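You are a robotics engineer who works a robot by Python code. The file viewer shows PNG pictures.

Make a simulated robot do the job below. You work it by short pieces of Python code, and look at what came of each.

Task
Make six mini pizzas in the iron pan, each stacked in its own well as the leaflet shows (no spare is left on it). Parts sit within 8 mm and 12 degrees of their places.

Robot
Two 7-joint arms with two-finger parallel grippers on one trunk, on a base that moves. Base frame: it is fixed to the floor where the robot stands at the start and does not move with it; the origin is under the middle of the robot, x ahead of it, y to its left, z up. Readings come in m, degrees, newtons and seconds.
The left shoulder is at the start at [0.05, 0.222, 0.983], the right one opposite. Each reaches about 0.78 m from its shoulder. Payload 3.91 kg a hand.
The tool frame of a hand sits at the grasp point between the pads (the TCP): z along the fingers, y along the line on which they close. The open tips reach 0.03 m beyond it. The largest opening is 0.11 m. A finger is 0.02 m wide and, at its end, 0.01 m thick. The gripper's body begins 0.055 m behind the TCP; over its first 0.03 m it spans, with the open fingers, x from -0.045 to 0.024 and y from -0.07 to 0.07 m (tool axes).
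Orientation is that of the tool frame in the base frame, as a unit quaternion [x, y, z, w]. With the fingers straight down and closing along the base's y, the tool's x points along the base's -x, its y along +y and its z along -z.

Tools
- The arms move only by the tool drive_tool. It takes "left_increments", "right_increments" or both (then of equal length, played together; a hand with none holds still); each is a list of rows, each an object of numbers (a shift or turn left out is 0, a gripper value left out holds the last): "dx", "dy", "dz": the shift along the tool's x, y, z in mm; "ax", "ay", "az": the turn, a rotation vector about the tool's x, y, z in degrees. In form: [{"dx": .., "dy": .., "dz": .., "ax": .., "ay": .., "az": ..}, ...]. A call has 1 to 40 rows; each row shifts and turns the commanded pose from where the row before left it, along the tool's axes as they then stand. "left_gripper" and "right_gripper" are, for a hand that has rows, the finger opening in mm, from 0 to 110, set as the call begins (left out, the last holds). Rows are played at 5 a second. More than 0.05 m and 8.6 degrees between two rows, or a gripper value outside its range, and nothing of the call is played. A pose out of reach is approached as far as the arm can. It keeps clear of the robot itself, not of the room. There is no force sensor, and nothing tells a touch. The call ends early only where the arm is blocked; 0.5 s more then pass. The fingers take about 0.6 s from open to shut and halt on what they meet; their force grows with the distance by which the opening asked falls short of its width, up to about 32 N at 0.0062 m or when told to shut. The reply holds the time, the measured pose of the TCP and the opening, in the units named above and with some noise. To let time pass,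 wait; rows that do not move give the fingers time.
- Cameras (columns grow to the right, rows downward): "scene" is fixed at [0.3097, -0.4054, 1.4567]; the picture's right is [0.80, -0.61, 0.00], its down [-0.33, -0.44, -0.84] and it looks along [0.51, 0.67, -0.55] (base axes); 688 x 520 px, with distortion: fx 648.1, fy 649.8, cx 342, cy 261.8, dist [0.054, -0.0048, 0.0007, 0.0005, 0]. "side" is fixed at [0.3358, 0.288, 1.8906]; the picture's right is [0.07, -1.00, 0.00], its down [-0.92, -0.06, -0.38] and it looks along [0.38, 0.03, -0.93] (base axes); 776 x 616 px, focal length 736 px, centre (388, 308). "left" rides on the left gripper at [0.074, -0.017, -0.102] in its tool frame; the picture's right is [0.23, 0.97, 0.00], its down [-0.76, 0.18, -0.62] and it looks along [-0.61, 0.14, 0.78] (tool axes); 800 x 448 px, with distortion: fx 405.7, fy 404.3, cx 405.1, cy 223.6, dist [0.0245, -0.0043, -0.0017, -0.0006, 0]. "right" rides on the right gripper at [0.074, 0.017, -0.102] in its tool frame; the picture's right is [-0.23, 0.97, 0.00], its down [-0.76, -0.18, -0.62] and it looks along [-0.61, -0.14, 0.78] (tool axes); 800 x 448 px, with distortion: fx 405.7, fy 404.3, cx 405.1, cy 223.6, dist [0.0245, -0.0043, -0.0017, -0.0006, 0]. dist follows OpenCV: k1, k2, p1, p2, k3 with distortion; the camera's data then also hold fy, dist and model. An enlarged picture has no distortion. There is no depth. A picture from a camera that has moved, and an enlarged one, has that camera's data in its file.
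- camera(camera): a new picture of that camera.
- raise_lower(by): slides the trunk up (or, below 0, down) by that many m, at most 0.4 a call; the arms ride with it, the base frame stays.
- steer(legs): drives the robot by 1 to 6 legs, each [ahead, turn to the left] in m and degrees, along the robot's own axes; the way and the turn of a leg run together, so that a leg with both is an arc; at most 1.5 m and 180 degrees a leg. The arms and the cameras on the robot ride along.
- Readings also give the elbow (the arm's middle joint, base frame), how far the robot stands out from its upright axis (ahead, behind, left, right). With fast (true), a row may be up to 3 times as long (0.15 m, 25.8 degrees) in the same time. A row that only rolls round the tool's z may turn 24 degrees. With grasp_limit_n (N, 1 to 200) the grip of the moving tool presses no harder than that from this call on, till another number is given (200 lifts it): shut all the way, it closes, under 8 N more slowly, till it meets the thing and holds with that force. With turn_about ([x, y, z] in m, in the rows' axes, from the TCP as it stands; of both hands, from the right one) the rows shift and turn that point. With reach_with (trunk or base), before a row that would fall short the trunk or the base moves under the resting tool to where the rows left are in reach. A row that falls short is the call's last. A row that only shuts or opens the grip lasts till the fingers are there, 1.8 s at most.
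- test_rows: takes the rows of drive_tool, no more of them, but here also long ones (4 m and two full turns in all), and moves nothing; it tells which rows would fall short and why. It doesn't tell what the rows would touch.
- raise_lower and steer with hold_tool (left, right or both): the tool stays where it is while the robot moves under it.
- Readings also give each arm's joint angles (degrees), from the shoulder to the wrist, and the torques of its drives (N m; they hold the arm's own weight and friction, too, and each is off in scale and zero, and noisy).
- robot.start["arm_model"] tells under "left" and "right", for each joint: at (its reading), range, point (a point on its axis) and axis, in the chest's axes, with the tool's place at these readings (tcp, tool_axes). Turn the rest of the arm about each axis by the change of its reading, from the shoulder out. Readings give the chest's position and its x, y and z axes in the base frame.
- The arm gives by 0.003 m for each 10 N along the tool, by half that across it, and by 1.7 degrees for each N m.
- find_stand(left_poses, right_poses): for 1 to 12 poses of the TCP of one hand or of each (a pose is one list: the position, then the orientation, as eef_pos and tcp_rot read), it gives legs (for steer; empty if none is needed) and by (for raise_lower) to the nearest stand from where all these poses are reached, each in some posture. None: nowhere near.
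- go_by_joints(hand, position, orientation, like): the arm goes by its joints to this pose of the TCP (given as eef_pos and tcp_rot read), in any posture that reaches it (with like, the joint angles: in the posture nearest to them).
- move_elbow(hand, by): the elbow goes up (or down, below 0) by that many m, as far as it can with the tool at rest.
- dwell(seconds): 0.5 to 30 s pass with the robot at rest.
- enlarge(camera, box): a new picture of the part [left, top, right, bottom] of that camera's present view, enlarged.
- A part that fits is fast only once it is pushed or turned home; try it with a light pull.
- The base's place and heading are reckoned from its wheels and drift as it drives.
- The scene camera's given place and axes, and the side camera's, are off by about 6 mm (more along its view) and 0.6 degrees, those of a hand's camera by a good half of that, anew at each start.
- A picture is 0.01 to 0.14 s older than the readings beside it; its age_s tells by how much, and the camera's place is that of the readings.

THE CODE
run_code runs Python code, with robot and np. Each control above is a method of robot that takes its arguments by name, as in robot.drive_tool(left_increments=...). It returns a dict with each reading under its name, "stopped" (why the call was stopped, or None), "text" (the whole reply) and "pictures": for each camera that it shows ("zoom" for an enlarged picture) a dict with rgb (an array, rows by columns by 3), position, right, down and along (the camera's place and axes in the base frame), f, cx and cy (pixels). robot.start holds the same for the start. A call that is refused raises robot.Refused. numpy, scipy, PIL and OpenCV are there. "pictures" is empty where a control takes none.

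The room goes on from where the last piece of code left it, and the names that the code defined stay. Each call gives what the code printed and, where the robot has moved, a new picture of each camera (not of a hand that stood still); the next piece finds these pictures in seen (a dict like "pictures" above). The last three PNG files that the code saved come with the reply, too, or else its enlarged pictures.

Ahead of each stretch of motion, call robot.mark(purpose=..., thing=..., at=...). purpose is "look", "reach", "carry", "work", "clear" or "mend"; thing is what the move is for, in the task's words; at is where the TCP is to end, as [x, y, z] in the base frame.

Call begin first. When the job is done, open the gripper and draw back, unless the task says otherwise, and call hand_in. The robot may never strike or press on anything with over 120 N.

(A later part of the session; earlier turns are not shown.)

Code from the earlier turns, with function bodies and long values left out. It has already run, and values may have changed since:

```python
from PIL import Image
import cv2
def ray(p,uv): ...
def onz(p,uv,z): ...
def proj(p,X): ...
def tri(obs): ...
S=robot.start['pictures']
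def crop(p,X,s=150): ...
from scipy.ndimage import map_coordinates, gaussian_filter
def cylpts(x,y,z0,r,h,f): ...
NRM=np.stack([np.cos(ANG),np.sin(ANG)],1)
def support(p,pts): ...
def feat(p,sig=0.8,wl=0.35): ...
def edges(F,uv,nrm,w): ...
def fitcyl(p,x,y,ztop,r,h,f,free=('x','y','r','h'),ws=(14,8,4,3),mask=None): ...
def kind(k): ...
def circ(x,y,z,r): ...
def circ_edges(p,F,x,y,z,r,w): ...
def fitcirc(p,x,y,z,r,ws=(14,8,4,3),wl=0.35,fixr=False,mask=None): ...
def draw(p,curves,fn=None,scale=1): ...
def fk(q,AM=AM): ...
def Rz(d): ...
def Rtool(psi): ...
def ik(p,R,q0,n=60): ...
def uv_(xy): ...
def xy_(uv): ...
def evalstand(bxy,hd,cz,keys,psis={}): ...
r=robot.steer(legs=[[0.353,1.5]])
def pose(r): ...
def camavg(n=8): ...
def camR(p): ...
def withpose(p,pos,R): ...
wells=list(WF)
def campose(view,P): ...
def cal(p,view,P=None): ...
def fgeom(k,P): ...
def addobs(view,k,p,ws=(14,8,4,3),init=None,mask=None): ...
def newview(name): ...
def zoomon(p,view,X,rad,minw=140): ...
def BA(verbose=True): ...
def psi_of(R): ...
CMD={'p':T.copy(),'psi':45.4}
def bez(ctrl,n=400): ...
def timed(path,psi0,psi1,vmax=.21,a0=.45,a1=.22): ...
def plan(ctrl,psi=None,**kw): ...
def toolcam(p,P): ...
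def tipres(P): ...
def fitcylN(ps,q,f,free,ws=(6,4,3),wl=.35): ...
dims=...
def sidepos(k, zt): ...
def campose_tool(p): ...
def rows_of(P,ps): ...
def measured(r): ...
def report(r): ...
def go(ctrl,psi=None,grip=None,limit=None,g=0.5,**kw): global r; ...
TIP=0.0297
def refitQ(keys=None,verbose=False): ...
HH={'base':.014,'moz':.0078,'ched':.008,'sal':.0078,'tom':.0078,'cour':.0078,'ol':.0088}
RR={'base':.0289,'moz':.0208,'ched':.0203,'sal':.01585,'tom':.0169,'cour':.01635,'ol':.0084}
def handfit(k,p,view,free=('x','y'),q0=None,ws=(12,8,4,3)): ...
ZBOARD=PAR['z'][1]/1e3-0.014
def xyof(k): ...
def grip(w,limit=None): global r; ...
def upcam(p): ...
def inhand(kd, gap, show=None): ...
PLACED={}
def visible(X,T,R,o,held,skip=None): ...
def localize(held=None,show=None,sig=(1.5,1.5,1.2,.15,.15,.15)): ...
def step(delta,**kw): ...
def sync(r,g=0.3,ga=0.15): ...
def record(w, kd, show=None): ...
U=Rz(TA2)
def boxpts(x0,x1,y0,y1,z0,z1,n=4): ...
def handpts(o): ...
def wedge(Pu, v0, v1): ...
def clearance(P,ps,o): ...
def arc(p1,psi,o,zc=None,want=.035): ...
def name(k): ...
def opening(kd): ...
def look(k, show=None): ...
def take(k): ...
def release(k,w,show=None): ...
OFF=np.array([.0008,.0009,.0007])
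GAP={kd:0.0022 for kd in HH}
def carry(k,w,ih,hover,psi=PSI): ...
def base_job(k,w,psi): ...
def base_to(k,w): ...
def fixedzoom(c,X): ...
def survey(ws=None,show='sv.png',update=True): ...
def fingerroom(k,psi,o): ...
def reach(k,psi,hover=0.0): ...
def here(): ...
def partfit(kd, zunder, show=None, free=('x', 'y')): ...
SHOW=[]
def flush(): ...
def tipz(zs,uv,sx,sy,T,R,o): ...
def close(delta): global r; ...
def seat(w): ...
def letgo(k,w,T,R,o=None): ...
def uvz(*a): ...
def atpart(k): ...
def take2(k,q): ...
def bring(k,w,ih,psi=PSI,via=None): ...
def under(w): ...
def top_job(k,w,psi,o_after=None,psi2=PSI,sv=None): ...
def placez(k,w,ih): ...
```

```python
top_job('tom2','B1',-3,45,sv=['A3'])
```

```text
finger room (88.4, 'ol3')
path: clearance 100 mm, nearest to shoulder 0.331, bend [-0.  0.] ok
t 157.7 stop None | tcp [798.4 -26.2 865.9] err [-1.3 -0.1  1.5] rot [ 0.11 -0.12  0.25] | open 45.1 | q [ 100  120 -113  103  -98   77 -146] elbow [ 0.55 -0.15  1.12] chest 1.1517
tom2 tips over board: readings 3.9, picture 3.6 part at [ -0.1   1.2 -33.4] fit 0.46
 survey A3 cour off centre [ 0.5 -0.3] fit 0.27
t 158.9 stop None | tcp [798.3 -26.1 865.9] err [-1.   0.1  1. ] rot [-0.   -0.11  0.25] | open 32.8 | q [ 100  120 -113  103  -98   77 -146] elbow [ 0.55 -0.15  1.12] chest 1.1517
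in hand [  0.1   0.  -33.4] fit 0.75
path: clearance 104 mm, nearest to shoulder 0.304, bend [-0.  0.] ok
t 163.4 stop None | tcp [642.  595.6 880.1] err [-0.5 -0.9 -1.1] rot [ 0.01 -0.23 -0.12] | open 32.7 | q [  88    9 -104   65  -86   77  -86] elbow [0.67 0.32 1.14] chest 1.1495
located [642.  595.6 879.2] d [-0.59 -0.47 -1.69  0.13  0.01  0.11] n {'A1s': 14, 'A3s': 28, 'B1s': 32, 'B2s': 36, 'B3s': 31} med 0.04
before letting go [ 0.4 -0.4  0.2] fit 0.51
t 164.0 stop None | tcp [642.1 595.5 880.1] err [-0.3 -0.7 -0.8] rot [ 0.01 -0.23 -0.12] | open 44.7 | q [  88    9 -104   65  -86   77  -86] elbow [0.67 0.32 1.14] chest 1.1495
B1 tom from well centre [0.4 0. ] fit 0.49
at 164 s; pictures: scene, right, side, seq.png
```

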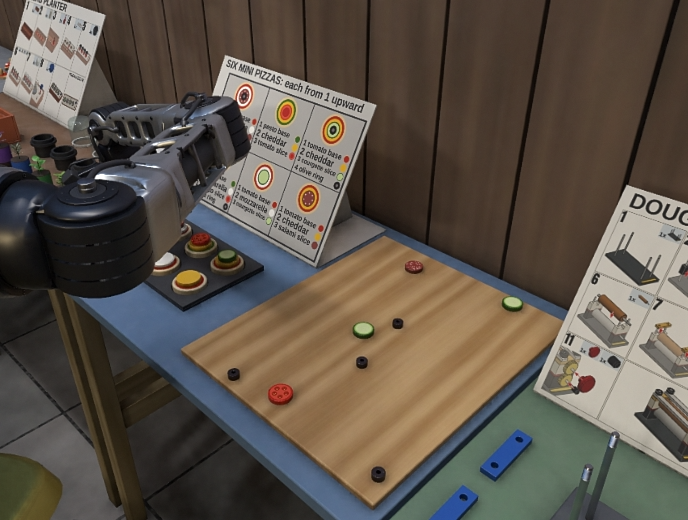

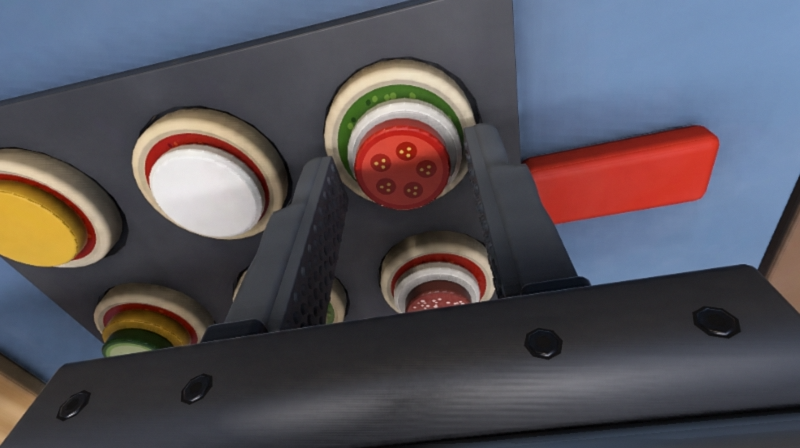

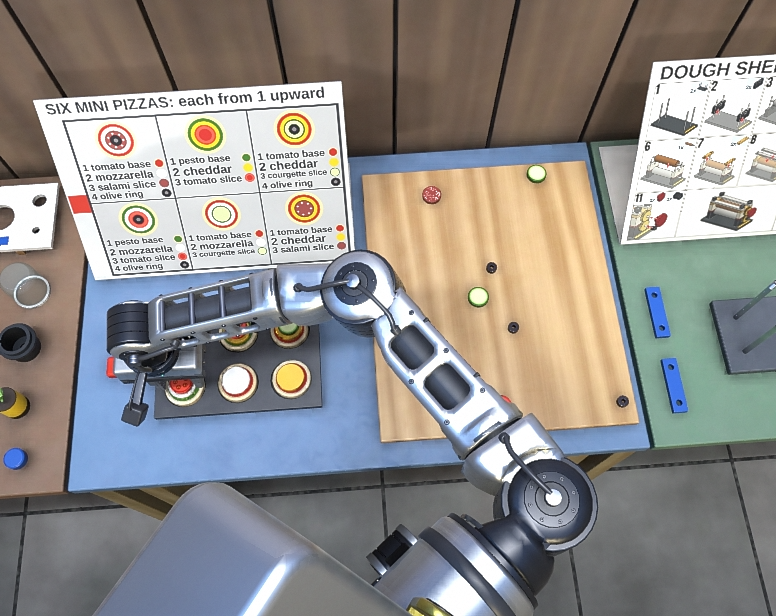

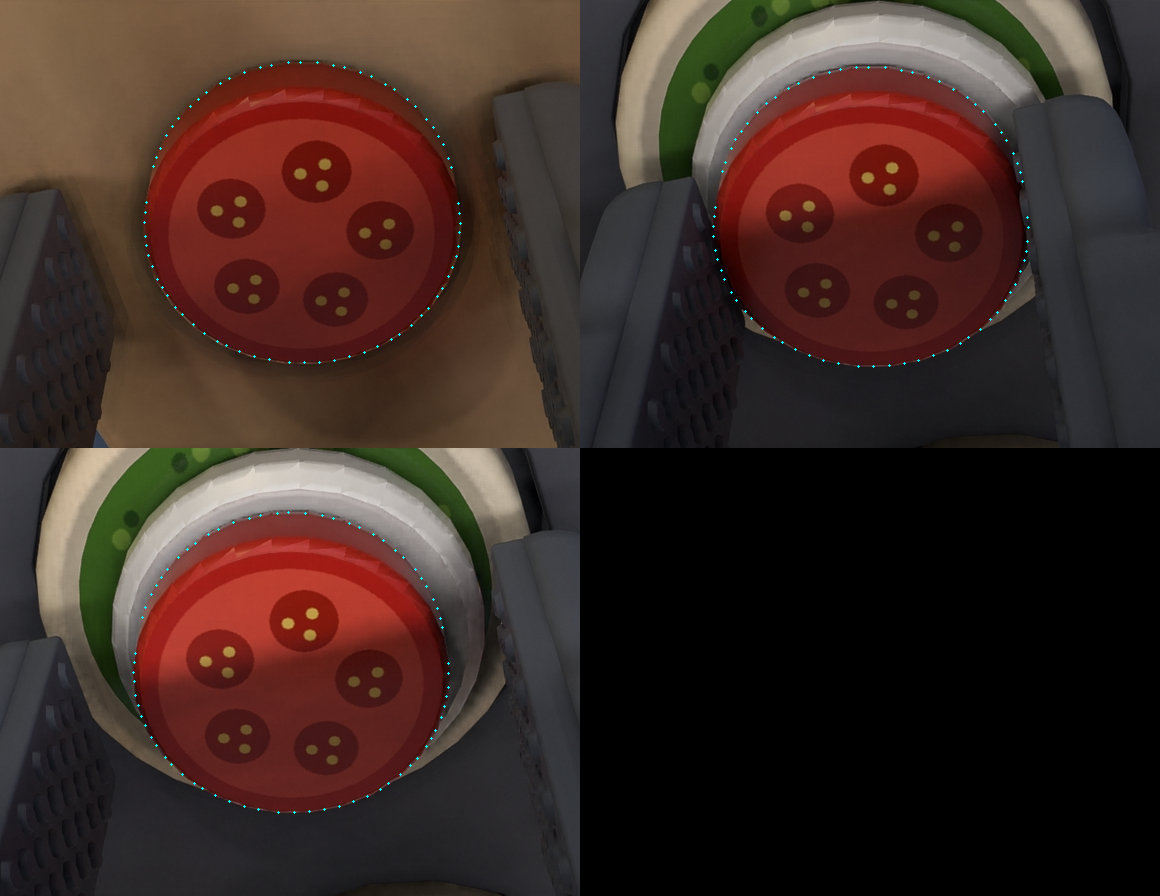

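```python
top_job('cour1','B2',7,45,sv=['B1'])
```

```text
finger room (30.2, 'ol4')
path: clearance 125 mm, nearest to shoulder 0.347, bend [-0.  0.] ok
t 167.9 stop None | tcp [810.9 154.6 863. ] err [ 2.9  0.7 -1.4] rot [-0.11 -0.01 -0.  ] | open 44.7 | q [  90   92 -109  108  -96   72 -125] elbow [ 0.67 -0.08  1.14] chest 1.1493
cour1 tips over board: readings 2.3, picture 2.0 part at [  0.1  -0.6 -31.9] fit 1.4
 survey B1 tom off centre [0.5 0.2] fit 0.24
t 169.1 stop None | tcp [810.9 154.6 862.8] err [ 2.   0.5 -1.2] rot [-0.11 -0.01 -0.  ] | open 31.8 | q [  90   92 -109  108  -96   72 -125] elbow [ 0.67 -0.08  1.14] chest 1.1493
in hand [  0.3  -0.4 -31.9] fit 1.77
path: clearance 132 mm, nearest to shoulder 0.343, bend [-0.  0.] ok
t 172.8 stop None | tcp [653.2 517.4 879.5] err [ 1.4 -0.2 -0.1] rot [-0.11 -0.01 -0.  ] | open 31.8 | q [  86   26 -100   88  -93   78  -79] elbow [0.72 0.24 1.13] chest 1.1506
located [651.5 516.6 878.6] d [-1.78 -0.72 -1.14  0.01  0.01  0.02] n {'A1s': 25, 'B1s': 39, 'B2s': 30, 'B3s': 41} med 0.22
before letting go [ 0.9 -0.4  0.8] fit 1.91
t 173.3 stop None | tcp [653.2 517.4 879.4] err [ 1.  -0.2 -0.2] rot [-0.11 -0.01 -0.  ] | open 44.7 | q [  86   26 -100   88  -93   78  -79] elbow [0.72 0.24 1.13] chest 1.1506
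B2 cour from well centre [ 0.9 -0.3] fit 1.42
at 173 s; pictures: scene, right, side, seq.png
```

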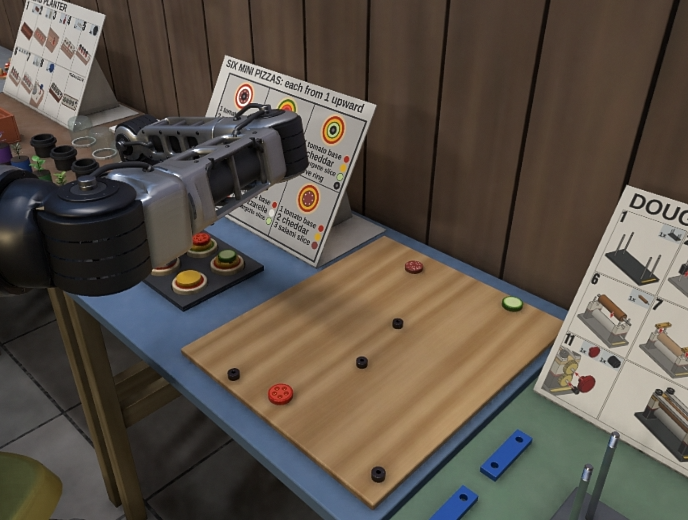

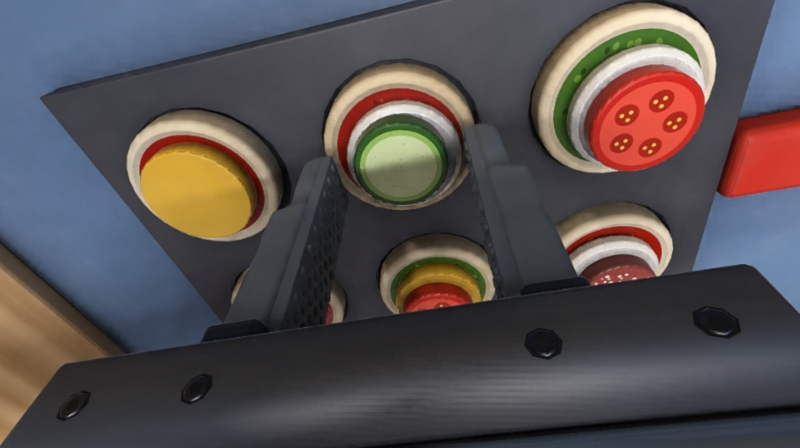

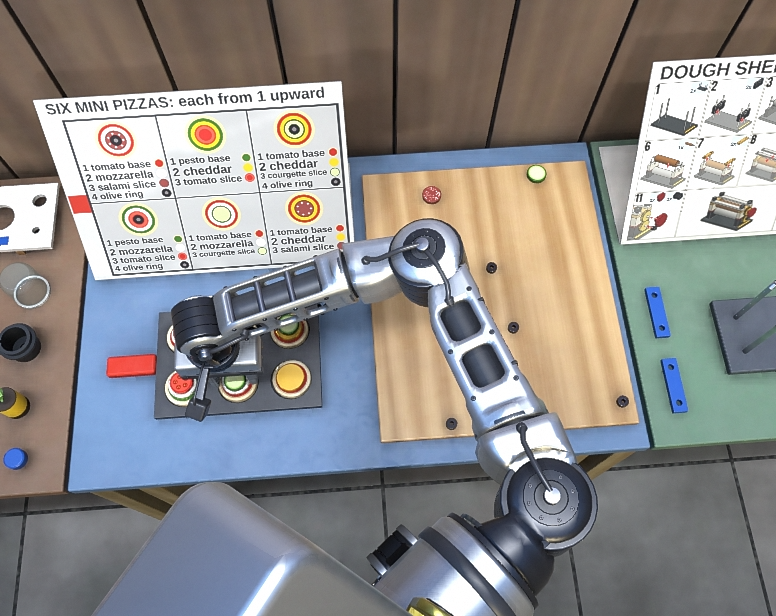

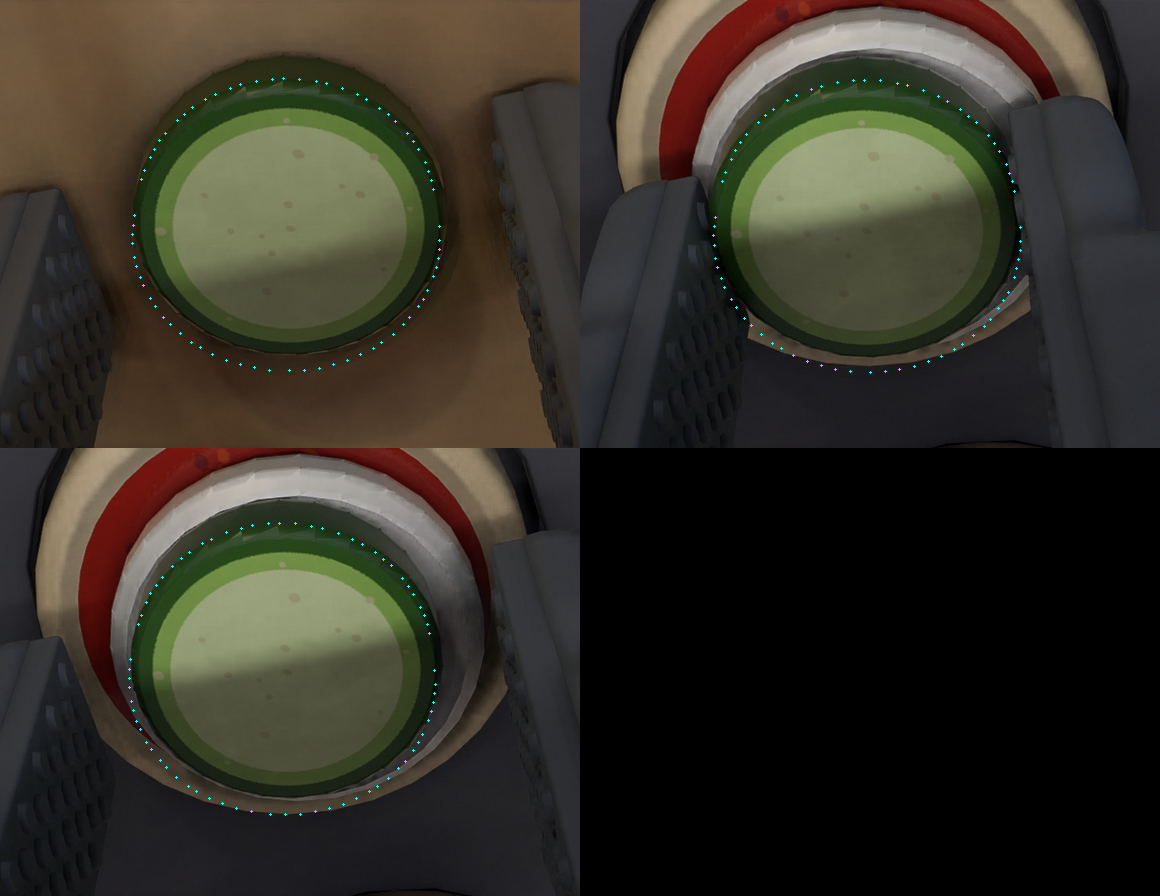

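```python
def coarse(q,kd,x0,y0,ztop,span=.0045):
    F=feat(q,1.2); best=(-1,)
    for dx in np.arange(-span,span+1e-6,.0005):
        for dy in np.arange(-span,span+1e-6,.0005):
            if dx==-span and dy==-span or True:
                c=np.array([x0+dx,y0+dy,ztop])
                if 'base' not in locals(): base=support(q,cylpts(x0,y0,ztop-HH[kd],RR[kd],HH[kd],dims[kd][2]))[0]; c0=proj(q,[x0,y0,ztop])[0]
                uv=base+proj(q,c)[0]-c0; a=uv+3*NRM;b=uv-3*NRM
                g=np.sqrt(sum((map_coordinates(F[...,i],[a[:,1],a[:,0]],order=1,mode='nearest')-map_coordinates(F[...,i],[b[:,1],b[:,0]],order=1,mode='nearest'))**2 for i in range(3)))
                sc=np.sqrt(g).mean()
                if sc>best[0]: best=(sc,c[0],c[1])
    return best[1:]
def partfit(kd,zunder,show=None,free=('x','y')):
    z=robot.enlarge(camera='right',box=[280,98,524,235])['pictures']['zoom']; q=upcam(z)
    x,y=coarse(q,kd,0,0,zunder+HH[kd])
    f,e=fitcylN([q],dict(x=x,y=y,ztop=zunder+HH[kd],r=RR[kd],h=HH[kd]),dims[kd][2],('x','y'),ws=(7,4))
    if len(free)>2: f,e=fitcylN([q],f,dims[kd][2],free,ws=(5,3))
    if show:
        im=z['rgb'].copy()
        for u,v in support(q,cylpts(f['x'],f['y'],f['ztop']-f['h'],f['r'],f['h'],dims[kd][2]))[0]: cv2.circle(im,(int(round(u)),int(round(v))),1,(0,255,255),-1)
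        SHOW.append(im[:,110:690])
    return np.array([f['x'],f['y'],f['ztop']-f['h']]),e
q,e=partfit('cour',PLACED['B2'][-2]['ztop']-.8786,True); C=np.array([.6517,.5166,.8786])+Rz(7)@q
print((q*1e3).round(1),e,((C[:2]-xyof('B2'))*1e3).round(1)); PLACED['B2'][-1]['x'],PLACED['B2'][-1]['y']=C[:2]
top_job('sal2','B3',2,41,sv=['B2'])
```

```text
[ -2.6  -0.  -32.4] 0.5974641878145235 [-2.   0.5]
finger room (129.3, 'ol4')
path: clearance 38 mm, nearest to shoulder 0.394, bend [-0.12 -0.08] ok
t 177.0 stop None | tcp [990.  230.9 864.4] err [-1.  -0.8 -0. ] rot [-0.    0.11  0.18] | open 44.7 | q [  81   54  -98   41  -82   76 -150] elbow [0.74 0.1  1.12] chest 1.1493
sal2 tips over board: readings 2.4, picture 2.3 part at [ -0.    0.8 -32. ] fit 0.37
 survey B2 cour off centre [-2.1  0.4] fit 0.21
t 178.4 stop None | tcp [990.  230.9 864.3] err [-0.7 -0.5 -0.1] rot [0.11 0.   0.18] | open 31.2 | q [  81   54  -98   42  -82   76 -150] elbow [0.74 0.1  1.12] chest 1.1493
in hand [  0.  -0. -32.] fit 1.25
path: clearance 44 mm, nearest to shoulder 0.374, bend [-0.   -0.08] ok
t 181.9 stop None | tcp [660.2 435.8 880. ] err [-0.8 -1.  -0. ] rot [ 0.01 -0.23 -0.12] | open 31.2 | q [  88   41 -103  105  -96   77  -76] elbow [0.74 0.17 1.14] chest 1.153
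located [660.  436.1 879. ] d [-0.72 -0.16 -1.55 -0.    0.01 -0.02] n {'A1s': 10, 'A2s': 26, 'B2s': 39, 'B3s': 30} med 0.12
before letting go [ 0.2 -0.2  1. ] fit 0.9
t 182.5 stop None | tcp [660.  435.8 880. ] err [-0.8 -0.7 -0. ] rot [ 0.01 -0.23 -0.12] | open 41.0 | q [  88   41 -103  105  -96   77  -76] elbow [0.74 0.17 1.14] chest 1.153
B3 sal from well centre [-0.6 -0.6] fit 0.87
at 183 s; pictures: scene, right, side, seq.png
```

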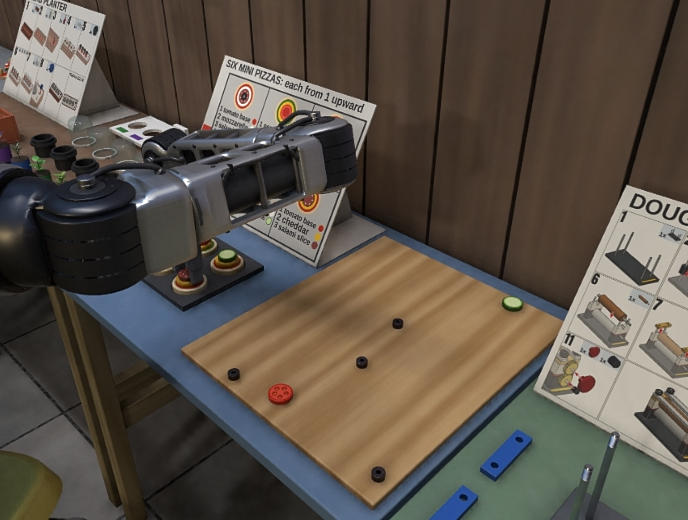

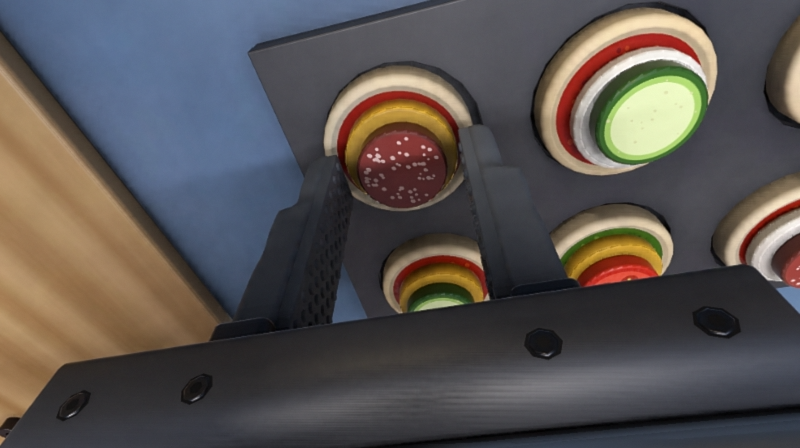

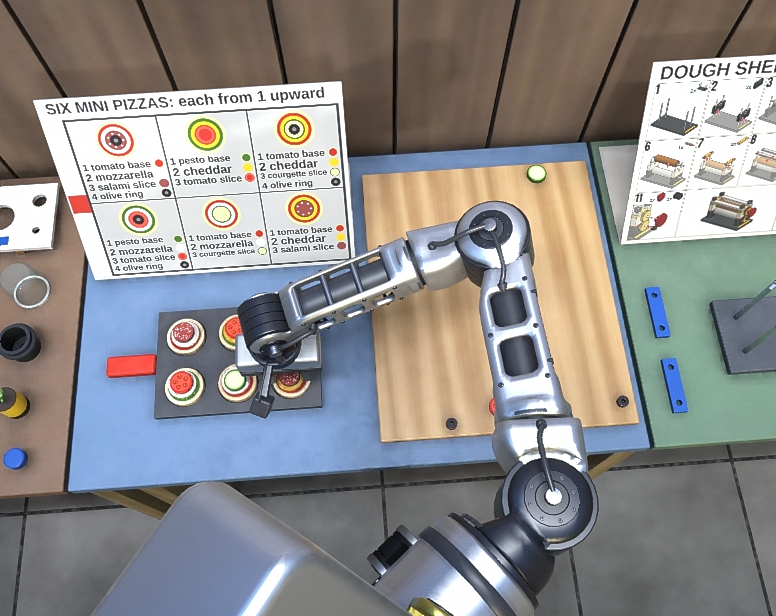

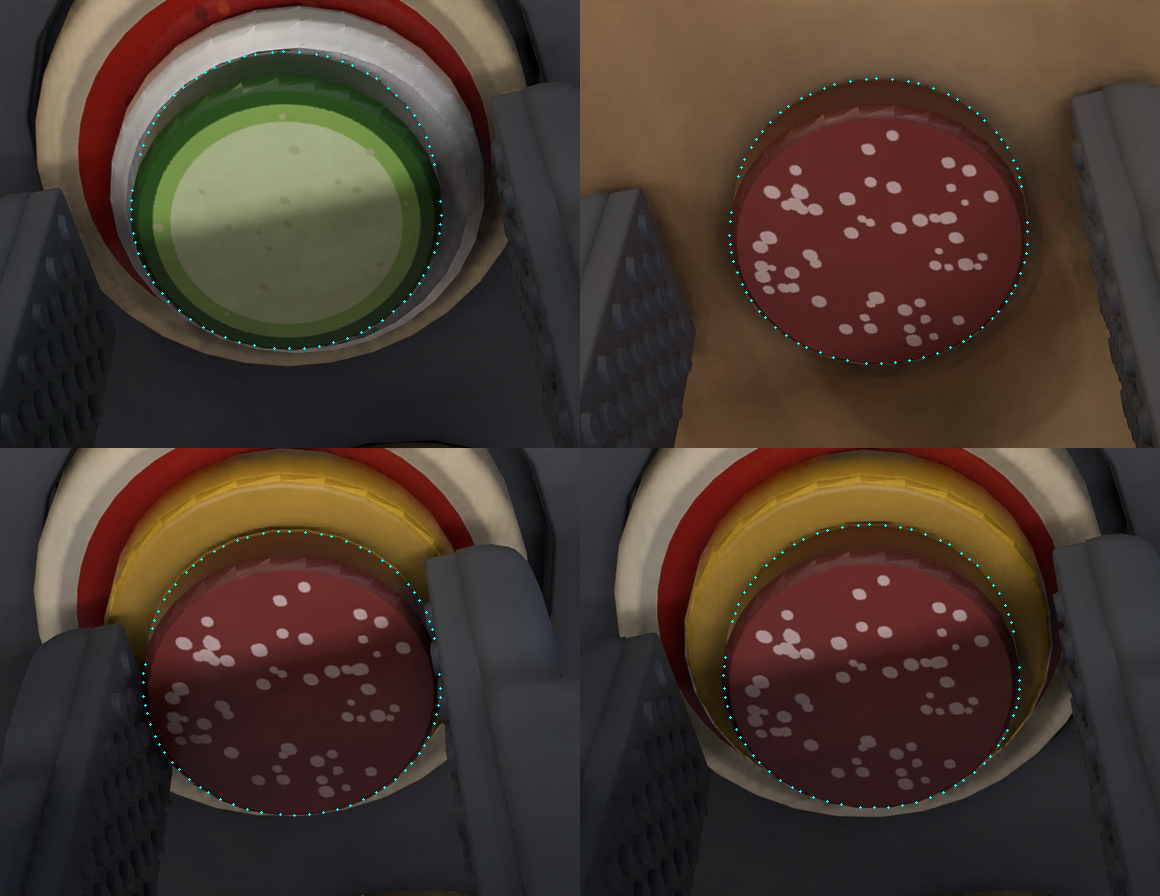

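```python
ZC=0.936
def atpart(k):
    T,R=here(); kd=kind(k); Tr=(pose(r)[0]+CMD['p'])/2-OFF
    q2,e=partfit(kd,ZBOARD-(2*T[2]+Tr[2])/3,True)
    print(k,'tips over board %.1f'%((-q2[2]-TIP)*1e3),'part at',(q2*1e3).round(1),'fit',round(e,2)); return q2
top_job('ol4','A1',7,29,sv=['B3'])
```

```text
finger room (85.7, 'ol3')
path: clearance 124 mm, nearest to shoulder 0.349, bend [-0.  0.] ok
t 185.8 stop None | tcp [859.2 131.9 863.9] err [-0.9 -0.7 -0.5] rot [-0.11 -0.01 -0.  ] | open 41.0 | q [  82   90 -101   95  -92   72 -136] elbow [ 0.67 -0.07  1.15] chest 1.153
ol4 tips over board 2.7 part at [  0.5   1.  -32.4] fit 0.31
 survey B3 sal off centre [-0.9 -0.5] fit 0.27
t 188.0 stop None | tcp [859.1 131.9 863.9] err [-0.7 -0.5 -0.4] rot [ 0.  0. -0.] | open 15.9 | q [  82   90 -101   95  -92   72 -136] elbow [ 0.67 -0.07  1.15] chest 1.153
in hand [  0.6  -0.1 -32.4] fit 0.42
path: clearance 85 mm, nearest to shoulder 0.397, bend [-0.  0.] ok
t 192.0 stop None | tcp [720.  604.6 888. ] err [-1.4 -0.7  0. ] rot [-0.11 -0.01 -0.  ] | open 15.9 | q [  83    6  -93   44  -92   82 -104] elbow [0.66 0.32 1.12] chest 1.1549
located [719.6 605.4 886.4] d [-0.47 -0.57 -1.34  0.1  -0.    0.09] n {'A1s': 30, 'A2s': 41, 'A3s': 35, 'B2s': 9} med 0.22
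before letting go [-1.1  0.7  0.4] fit 0.8
t 192.6 stop None | tcp [721.7 606.5 888.8] err [0.7 1.4 0.8] rot [-0.11 -0.01 -0.  ] | open 28.6 | q [  83    7  -93   44  -92   82 -104] elbow [0.66 0.33 1.12] chest 1.1549
A1 ol from well centre [-1.7  0.4] fit 0.5
at 193 s; pictures: scene, right, side, seq.png
```

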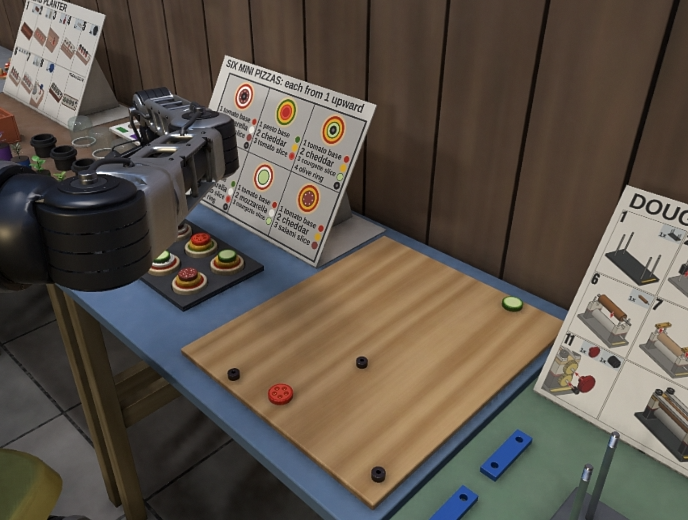

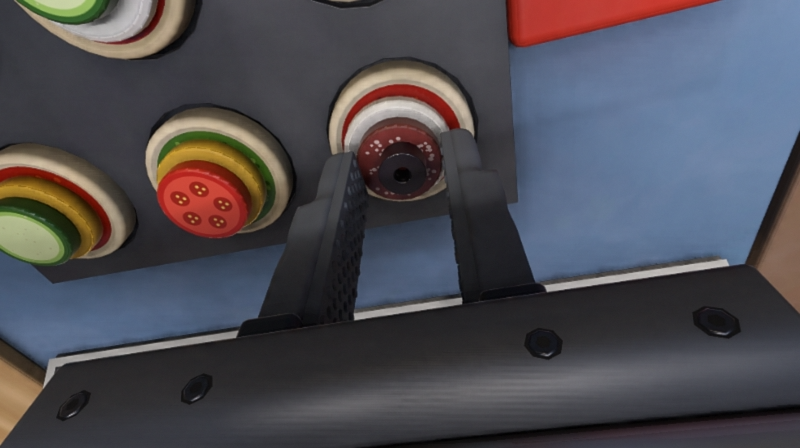

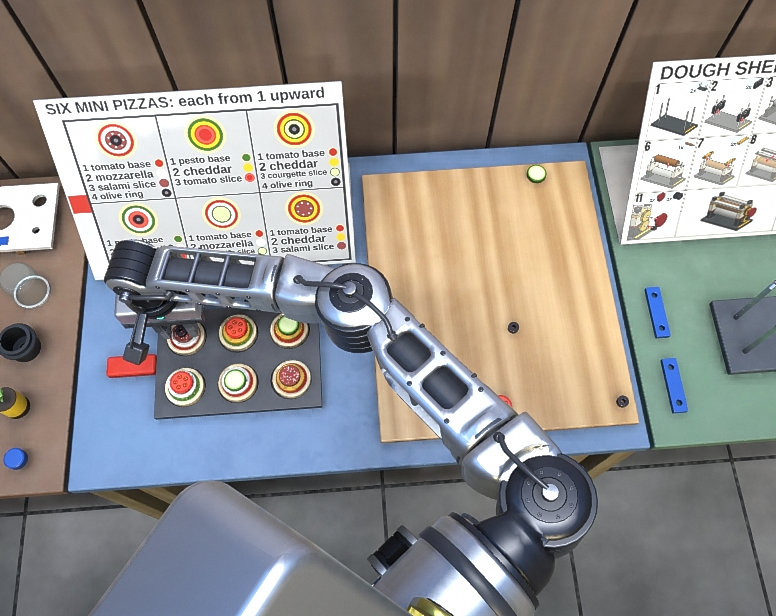

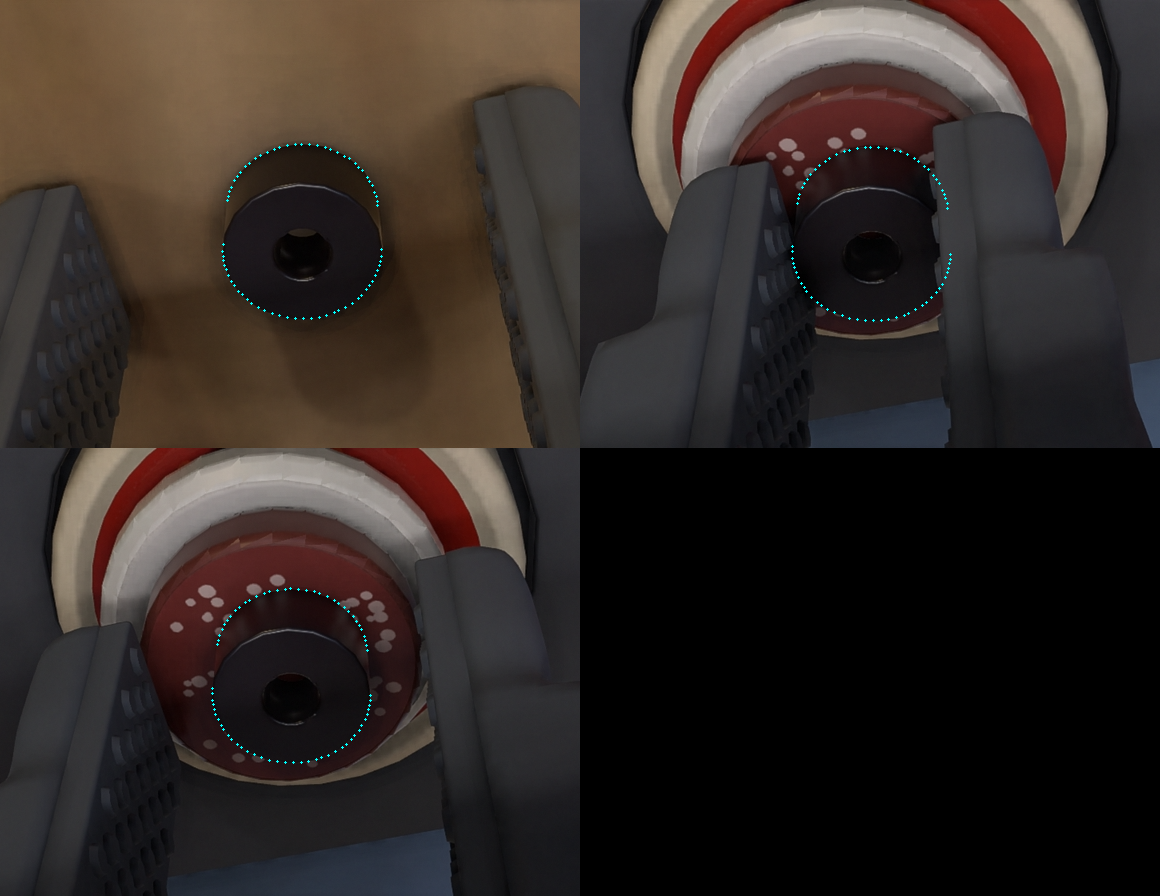

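```python
top_job('ol3','B1',7,29,sv=['A1'])
for k,psi in (('ol1',7),('ol2',-5),('ol2',7)):
    tg=np.r_[xyof(k),ZBOARD+GAP['ol']+TIP]+OFF
    P,ps,rows=plan(arc(tg,psi,29),psi,a1=.18); print(k,psi,robot.test_rows(right_increments=rows)['text'])
```

```text
finger room (96.3, 'tom1')
path: clearance 106 mm, nearest to shoulder 0.308, bend [-0.  0.] ok
t 196.6 stop None | tcp [759.  100.  863.8] err [ 0.3  0.3 -0.6] rot [ 0.  0. -0.] | open 28.6 | q [  78  106 -100  120  -98   70 -127] elbow [ 0.61 -0.13  1.16] chest 1.1453
ol3 tips over board 2.4 part at [ -1.6   0.2 -32.1] fit 0.27
 survey A1 ol off centre [-1.3  0.6] fit 0.18
t 198.0 stop None | tcp [758.8 100.3 863.7] err [-0.   0.5 -0.5] rot [ 0.  0. -0.] | open 16.0 | q [  78  106 -100  120  -98   70 -126] elbow [ 0.61 -0.12  1.15] chest 1.1453
in hand [ -1.4  -0.2 -32.1] fit 0.45
path: clearance 168 mm, nearest to shoulder 0.297, bend [-0.  0.] ok
t 202.1 stop None | tcp [643.4 596.9 887.5] err [-0.6  0.3 -0.2] rot [-0.11 -0.01 -0.  ] | open 16.0 | q [ 84  10 -93  65 -94  83 -86] elbow [0.68 0.31 1.11] chest 1.1452
located [642.8 596.  886.1] d [-0.99 -0.51 -1.59  0.15 -0.04  0.05] n {'A1s': 8, 'A2s': 18, 'A3s': 31, 'B1s': 36, 'B2s': 37, 'B3s': 34} med 0.23
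before letting go [-0.3  0.1  0.5] fit 1.01
t 202.7 stop None | tcp [643.5 596.8 887.5] err [-0.3  0.1 -0.1] rot [-0.11 -0.01  0.11] | open 28.9 | q [ 84  10 -93  65 -94  83 -86] elbow [0.68 0.31 1.11] chest 1.1452
B1 ol from well centre [-0.1  0.3] fit 0.38
path: clearance 174 mm, nearest to shoulder 0.169, bend [-0.  0.] ok
ol1 7 right hand would fall short: row 11, 12, 13 (row 11: joint 4 at its end (1 is at the shoulder); short by 0.03 m and 0.0 degrees; the last pose is in reach with the trunk moved by 0.05 m; with reach_with the robot looks for a place from which the rows are in reach)
path: clearance 174 mm, nearest to shoulder 0.229, bend [0.12 0.  ] ok
ol2 -5 every row is in reach
path: clearance 174 mm, nearest to shoulder 0.229, bend [0.12 0.  ] ok
ol2 7 every row is in reach
at 203 s; pictures: scene, right, side, seq.png
```

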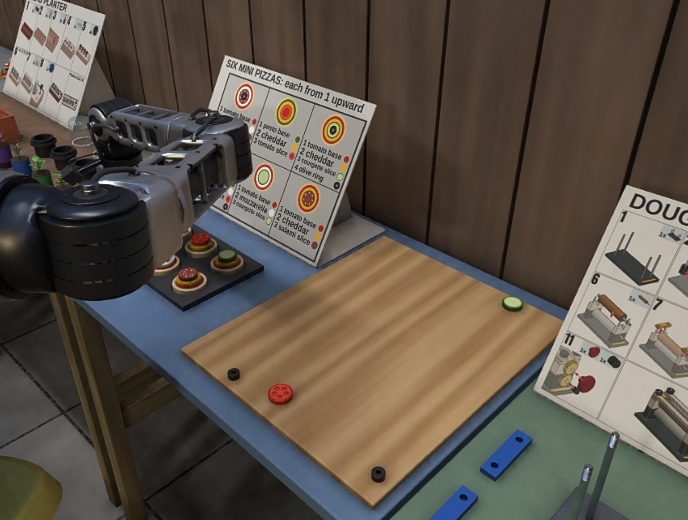

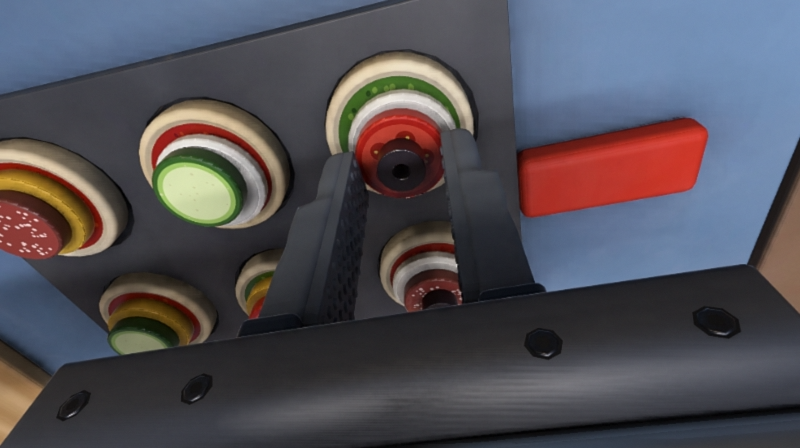

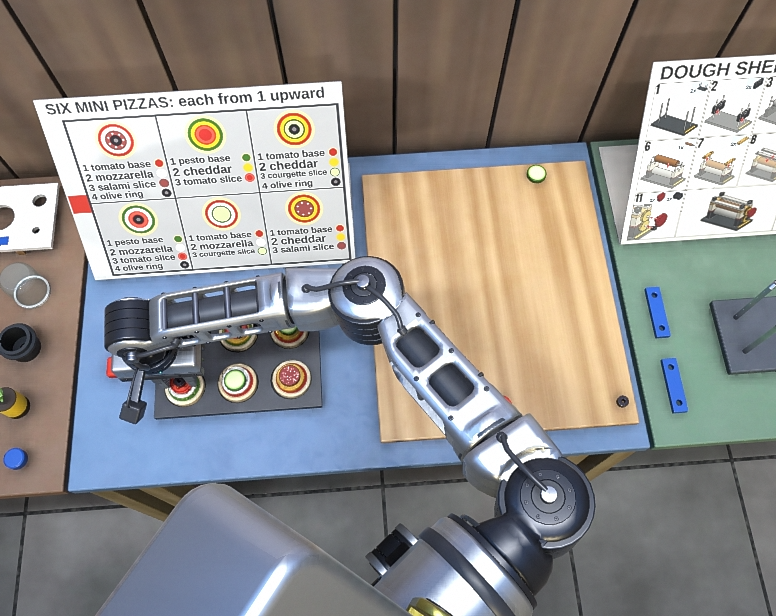

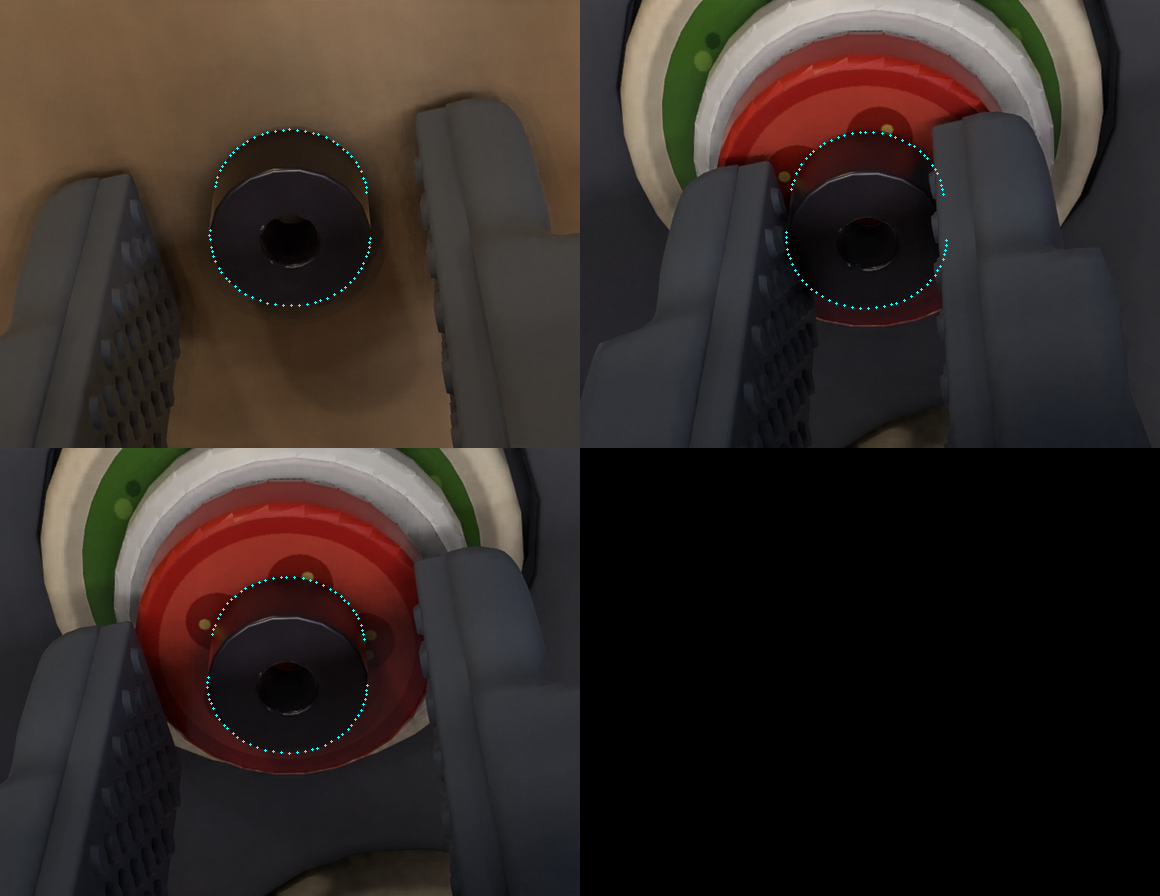

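```python
top_job('ol2','A3',-5,32,sv=['B1'])
```

```text
finger room (138.1, 'tom1')
path: clearance 174 mm, nearest to shoulder 0.229, bend [0.12 0.  ] ok
t 207.3 stop None | tcp [647.3 -59.1 865.2] err [-0.7  1.6  0.8] rot [-0.01 -0.34  0.19] | open 28.9 | q [  63  141 -108  129  -96   50 -143] elbow [ 0.45 -0.16  1.24] chest 1.1486
ol2 tips over board 3.5 part at [  1.6   0.6 -33.2] fit 0.41
 survey B1 ol off centre [-0.4  0.4] fit 0.25
t 208.7 stop None | tcp [647.4 -59.  865.3] err [-0.4  1.2  0.6] rot [ 0.1  -0.35  0.19] | open 15.9 | q [  63  141 -108  129  -96   50 -143] elbow [ 0.45 -0.16  1.24] chest 1.1486
in hand [  1.4  -0.1 -33.2] fit 0.62
path: clearance 107 mm, nearest to shoulder 0.230, bend [-0.  0.] ok
t 212.8 stop None | tcp [741.8 447.6 889.1] err [1.8 1.  0.2] rot [ 0.    0.   -0.12] | open 15.9 | q [  65   40  -66   90 -109   97  -96] elbow [0.73 0.16 1.05] chest 1.1457
located [741.1 446.5 888.5] d [-1.08 -0.69 -1.18  0.04  0.    0.02] n {'A1s': 11, 'A2s': 41, 'A3s': 35} med 0.23
before letting go [1.7 0.4 1.4] fit 1.5
t 213.4 stop None | tcp [741.9 447.6 889. ] err [1.4 0.7 0. ] rot [ 0.    0.   -0.12] | open 31.5 | q [  65   40  -66   90 -109   97  -96] elbow [0.73 0.16 1.05] chest 1.1457
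A3 ol from well centre [2.  0.7] fit 0.35
at 213 s; pictures: scene, right, side, seq.png
```

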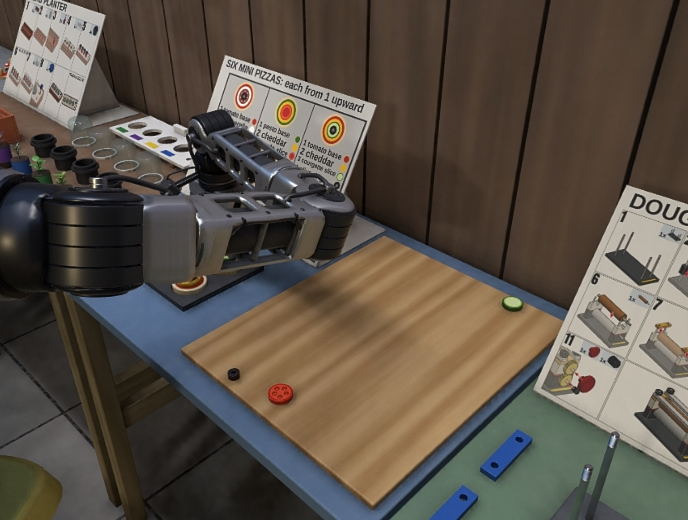

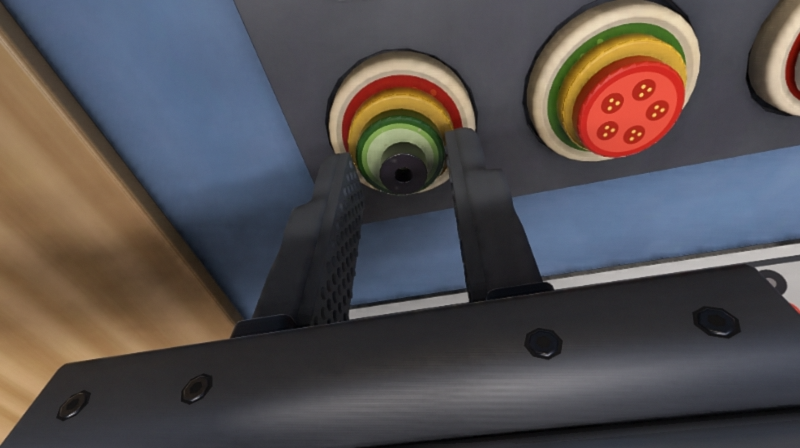

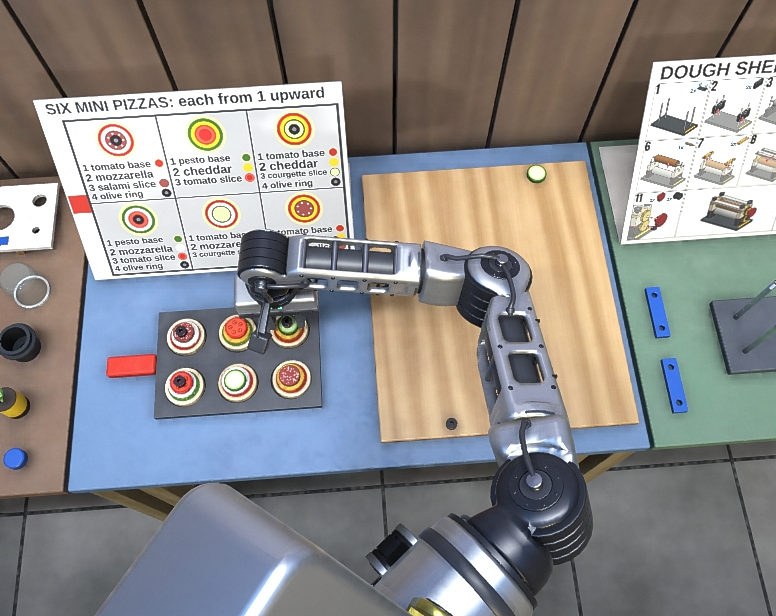

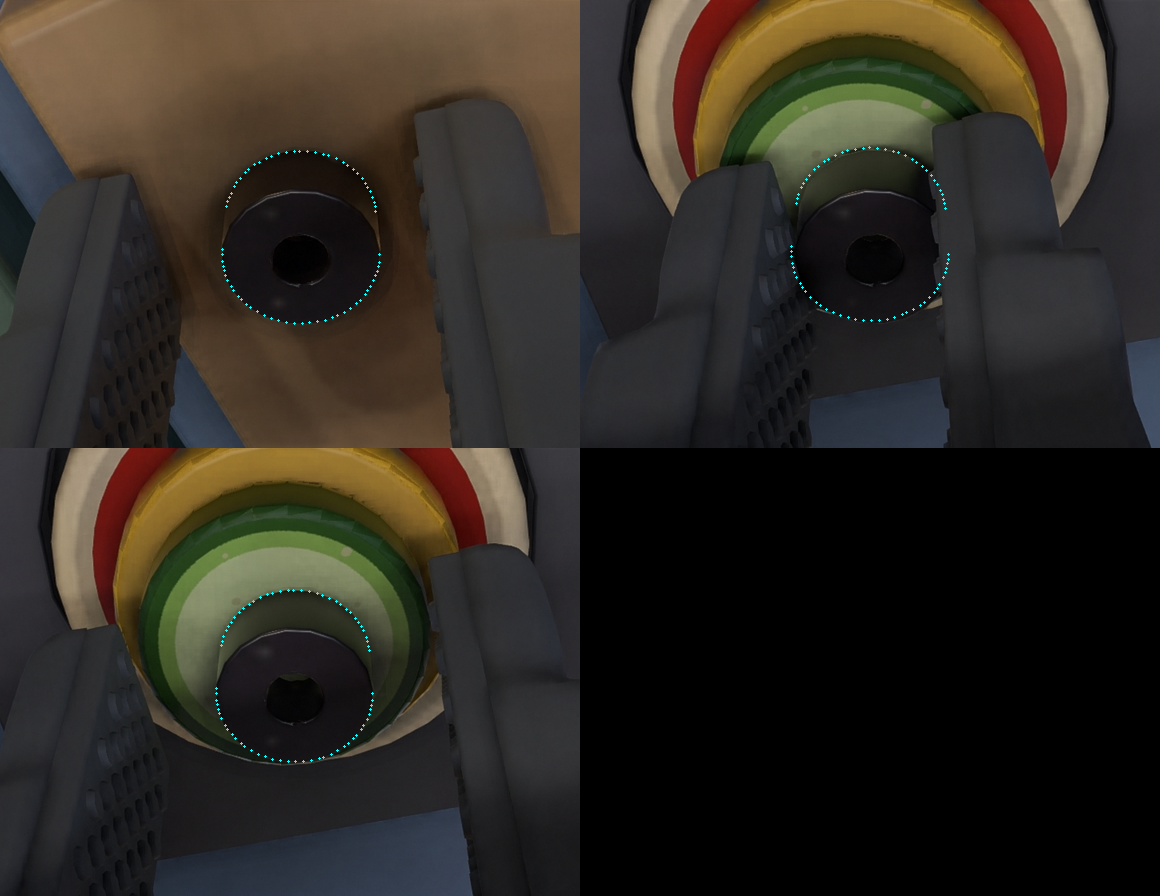

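```python
end=np.array([0.665,0.29,1.01])
robot.mark(purpose='clear',thing='mini pizzas in the iron pan',at=end.tolist())
p0=CMD['p'].copy()
go([p0+[0,0,.06],p0+[0,0,.10],end],25,grip=110)
survey(update=False)
Image.fromarray(robot.enlarge(camera='side',box=[30,75,380,440])['pictures']['zoom']['rgb']).save('a.png')
pf=newview('end'); z=zoomon(pf,'end',np.r_[(xyof('A2')+xyof('B2'))/2,.84],0.10); Image.fromarray(z['rgb']).save('b.png')
for w in wells: print(w,[(q['kind'],((np.array([q['x'],q['y']])-xyof(w))*1e3).round(1).tolist()) for q in PLACED[w]])
```

```text
t 215.7 stop None | tcp [ 666.6  291.7 1011. ] err [1.6 1.7 1. ] rot [-0.14  0.09 -0.04] | open 109.9 | q [ 74  70 -61 131 -84 105 -99] elbow [0.72 0.02 1.13] chest 1.1504
 survey A1 ol off centre [-1.3  0.6] fit 0.24
 survey A2 tom off centre [ 1.2 -0.6] fit 0.22
 survey A3 ol off centre [1.8 0.8] fit 0.24
 survey B1 ol off centre [-0.4  0.4] fit 0.25
 survey B2 cour off centre [-2.1  0.5] fit 0.19
 survey B3 sal off centre [-0.9 -0.5] fit 0.25
A1 [('base', [-0.4, -0.0]), ('moz', [0.3, -1.4]), ('sal', [0.0, -0.8]), ('ol', [-1.3, 0.6])]
A2 [('base', [0.6, -0.0]), ('ched', [0.0, -0.1]), ('tom', [1.2, -0.6])]
A3 [('base', [-0.6, 0.4]), ('ched', [-0.2, 0.2]), ('cour', [0.5, -0.3]), ('ol', [2.0, 0.7])]
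B1 [('base', [-0.7, -0.4]), ('moz', [0.4, 0.8]), ('tom', [0.5, 0.2]), ('ol', [-0.4, 0.4])]
B2 [('base', [-0.0, -0.2]), ('moz', [0.5, 1.2]), ('cour', [-2.1, 0.4])]
B3 [('base', [-0.1, -1.6]), ('ched', [-1.0, -0.8]), ('sal', [-0.9, -0.5])]
at 216 s; pictures: scene, right, side, sv.png, a.png, b.png
```

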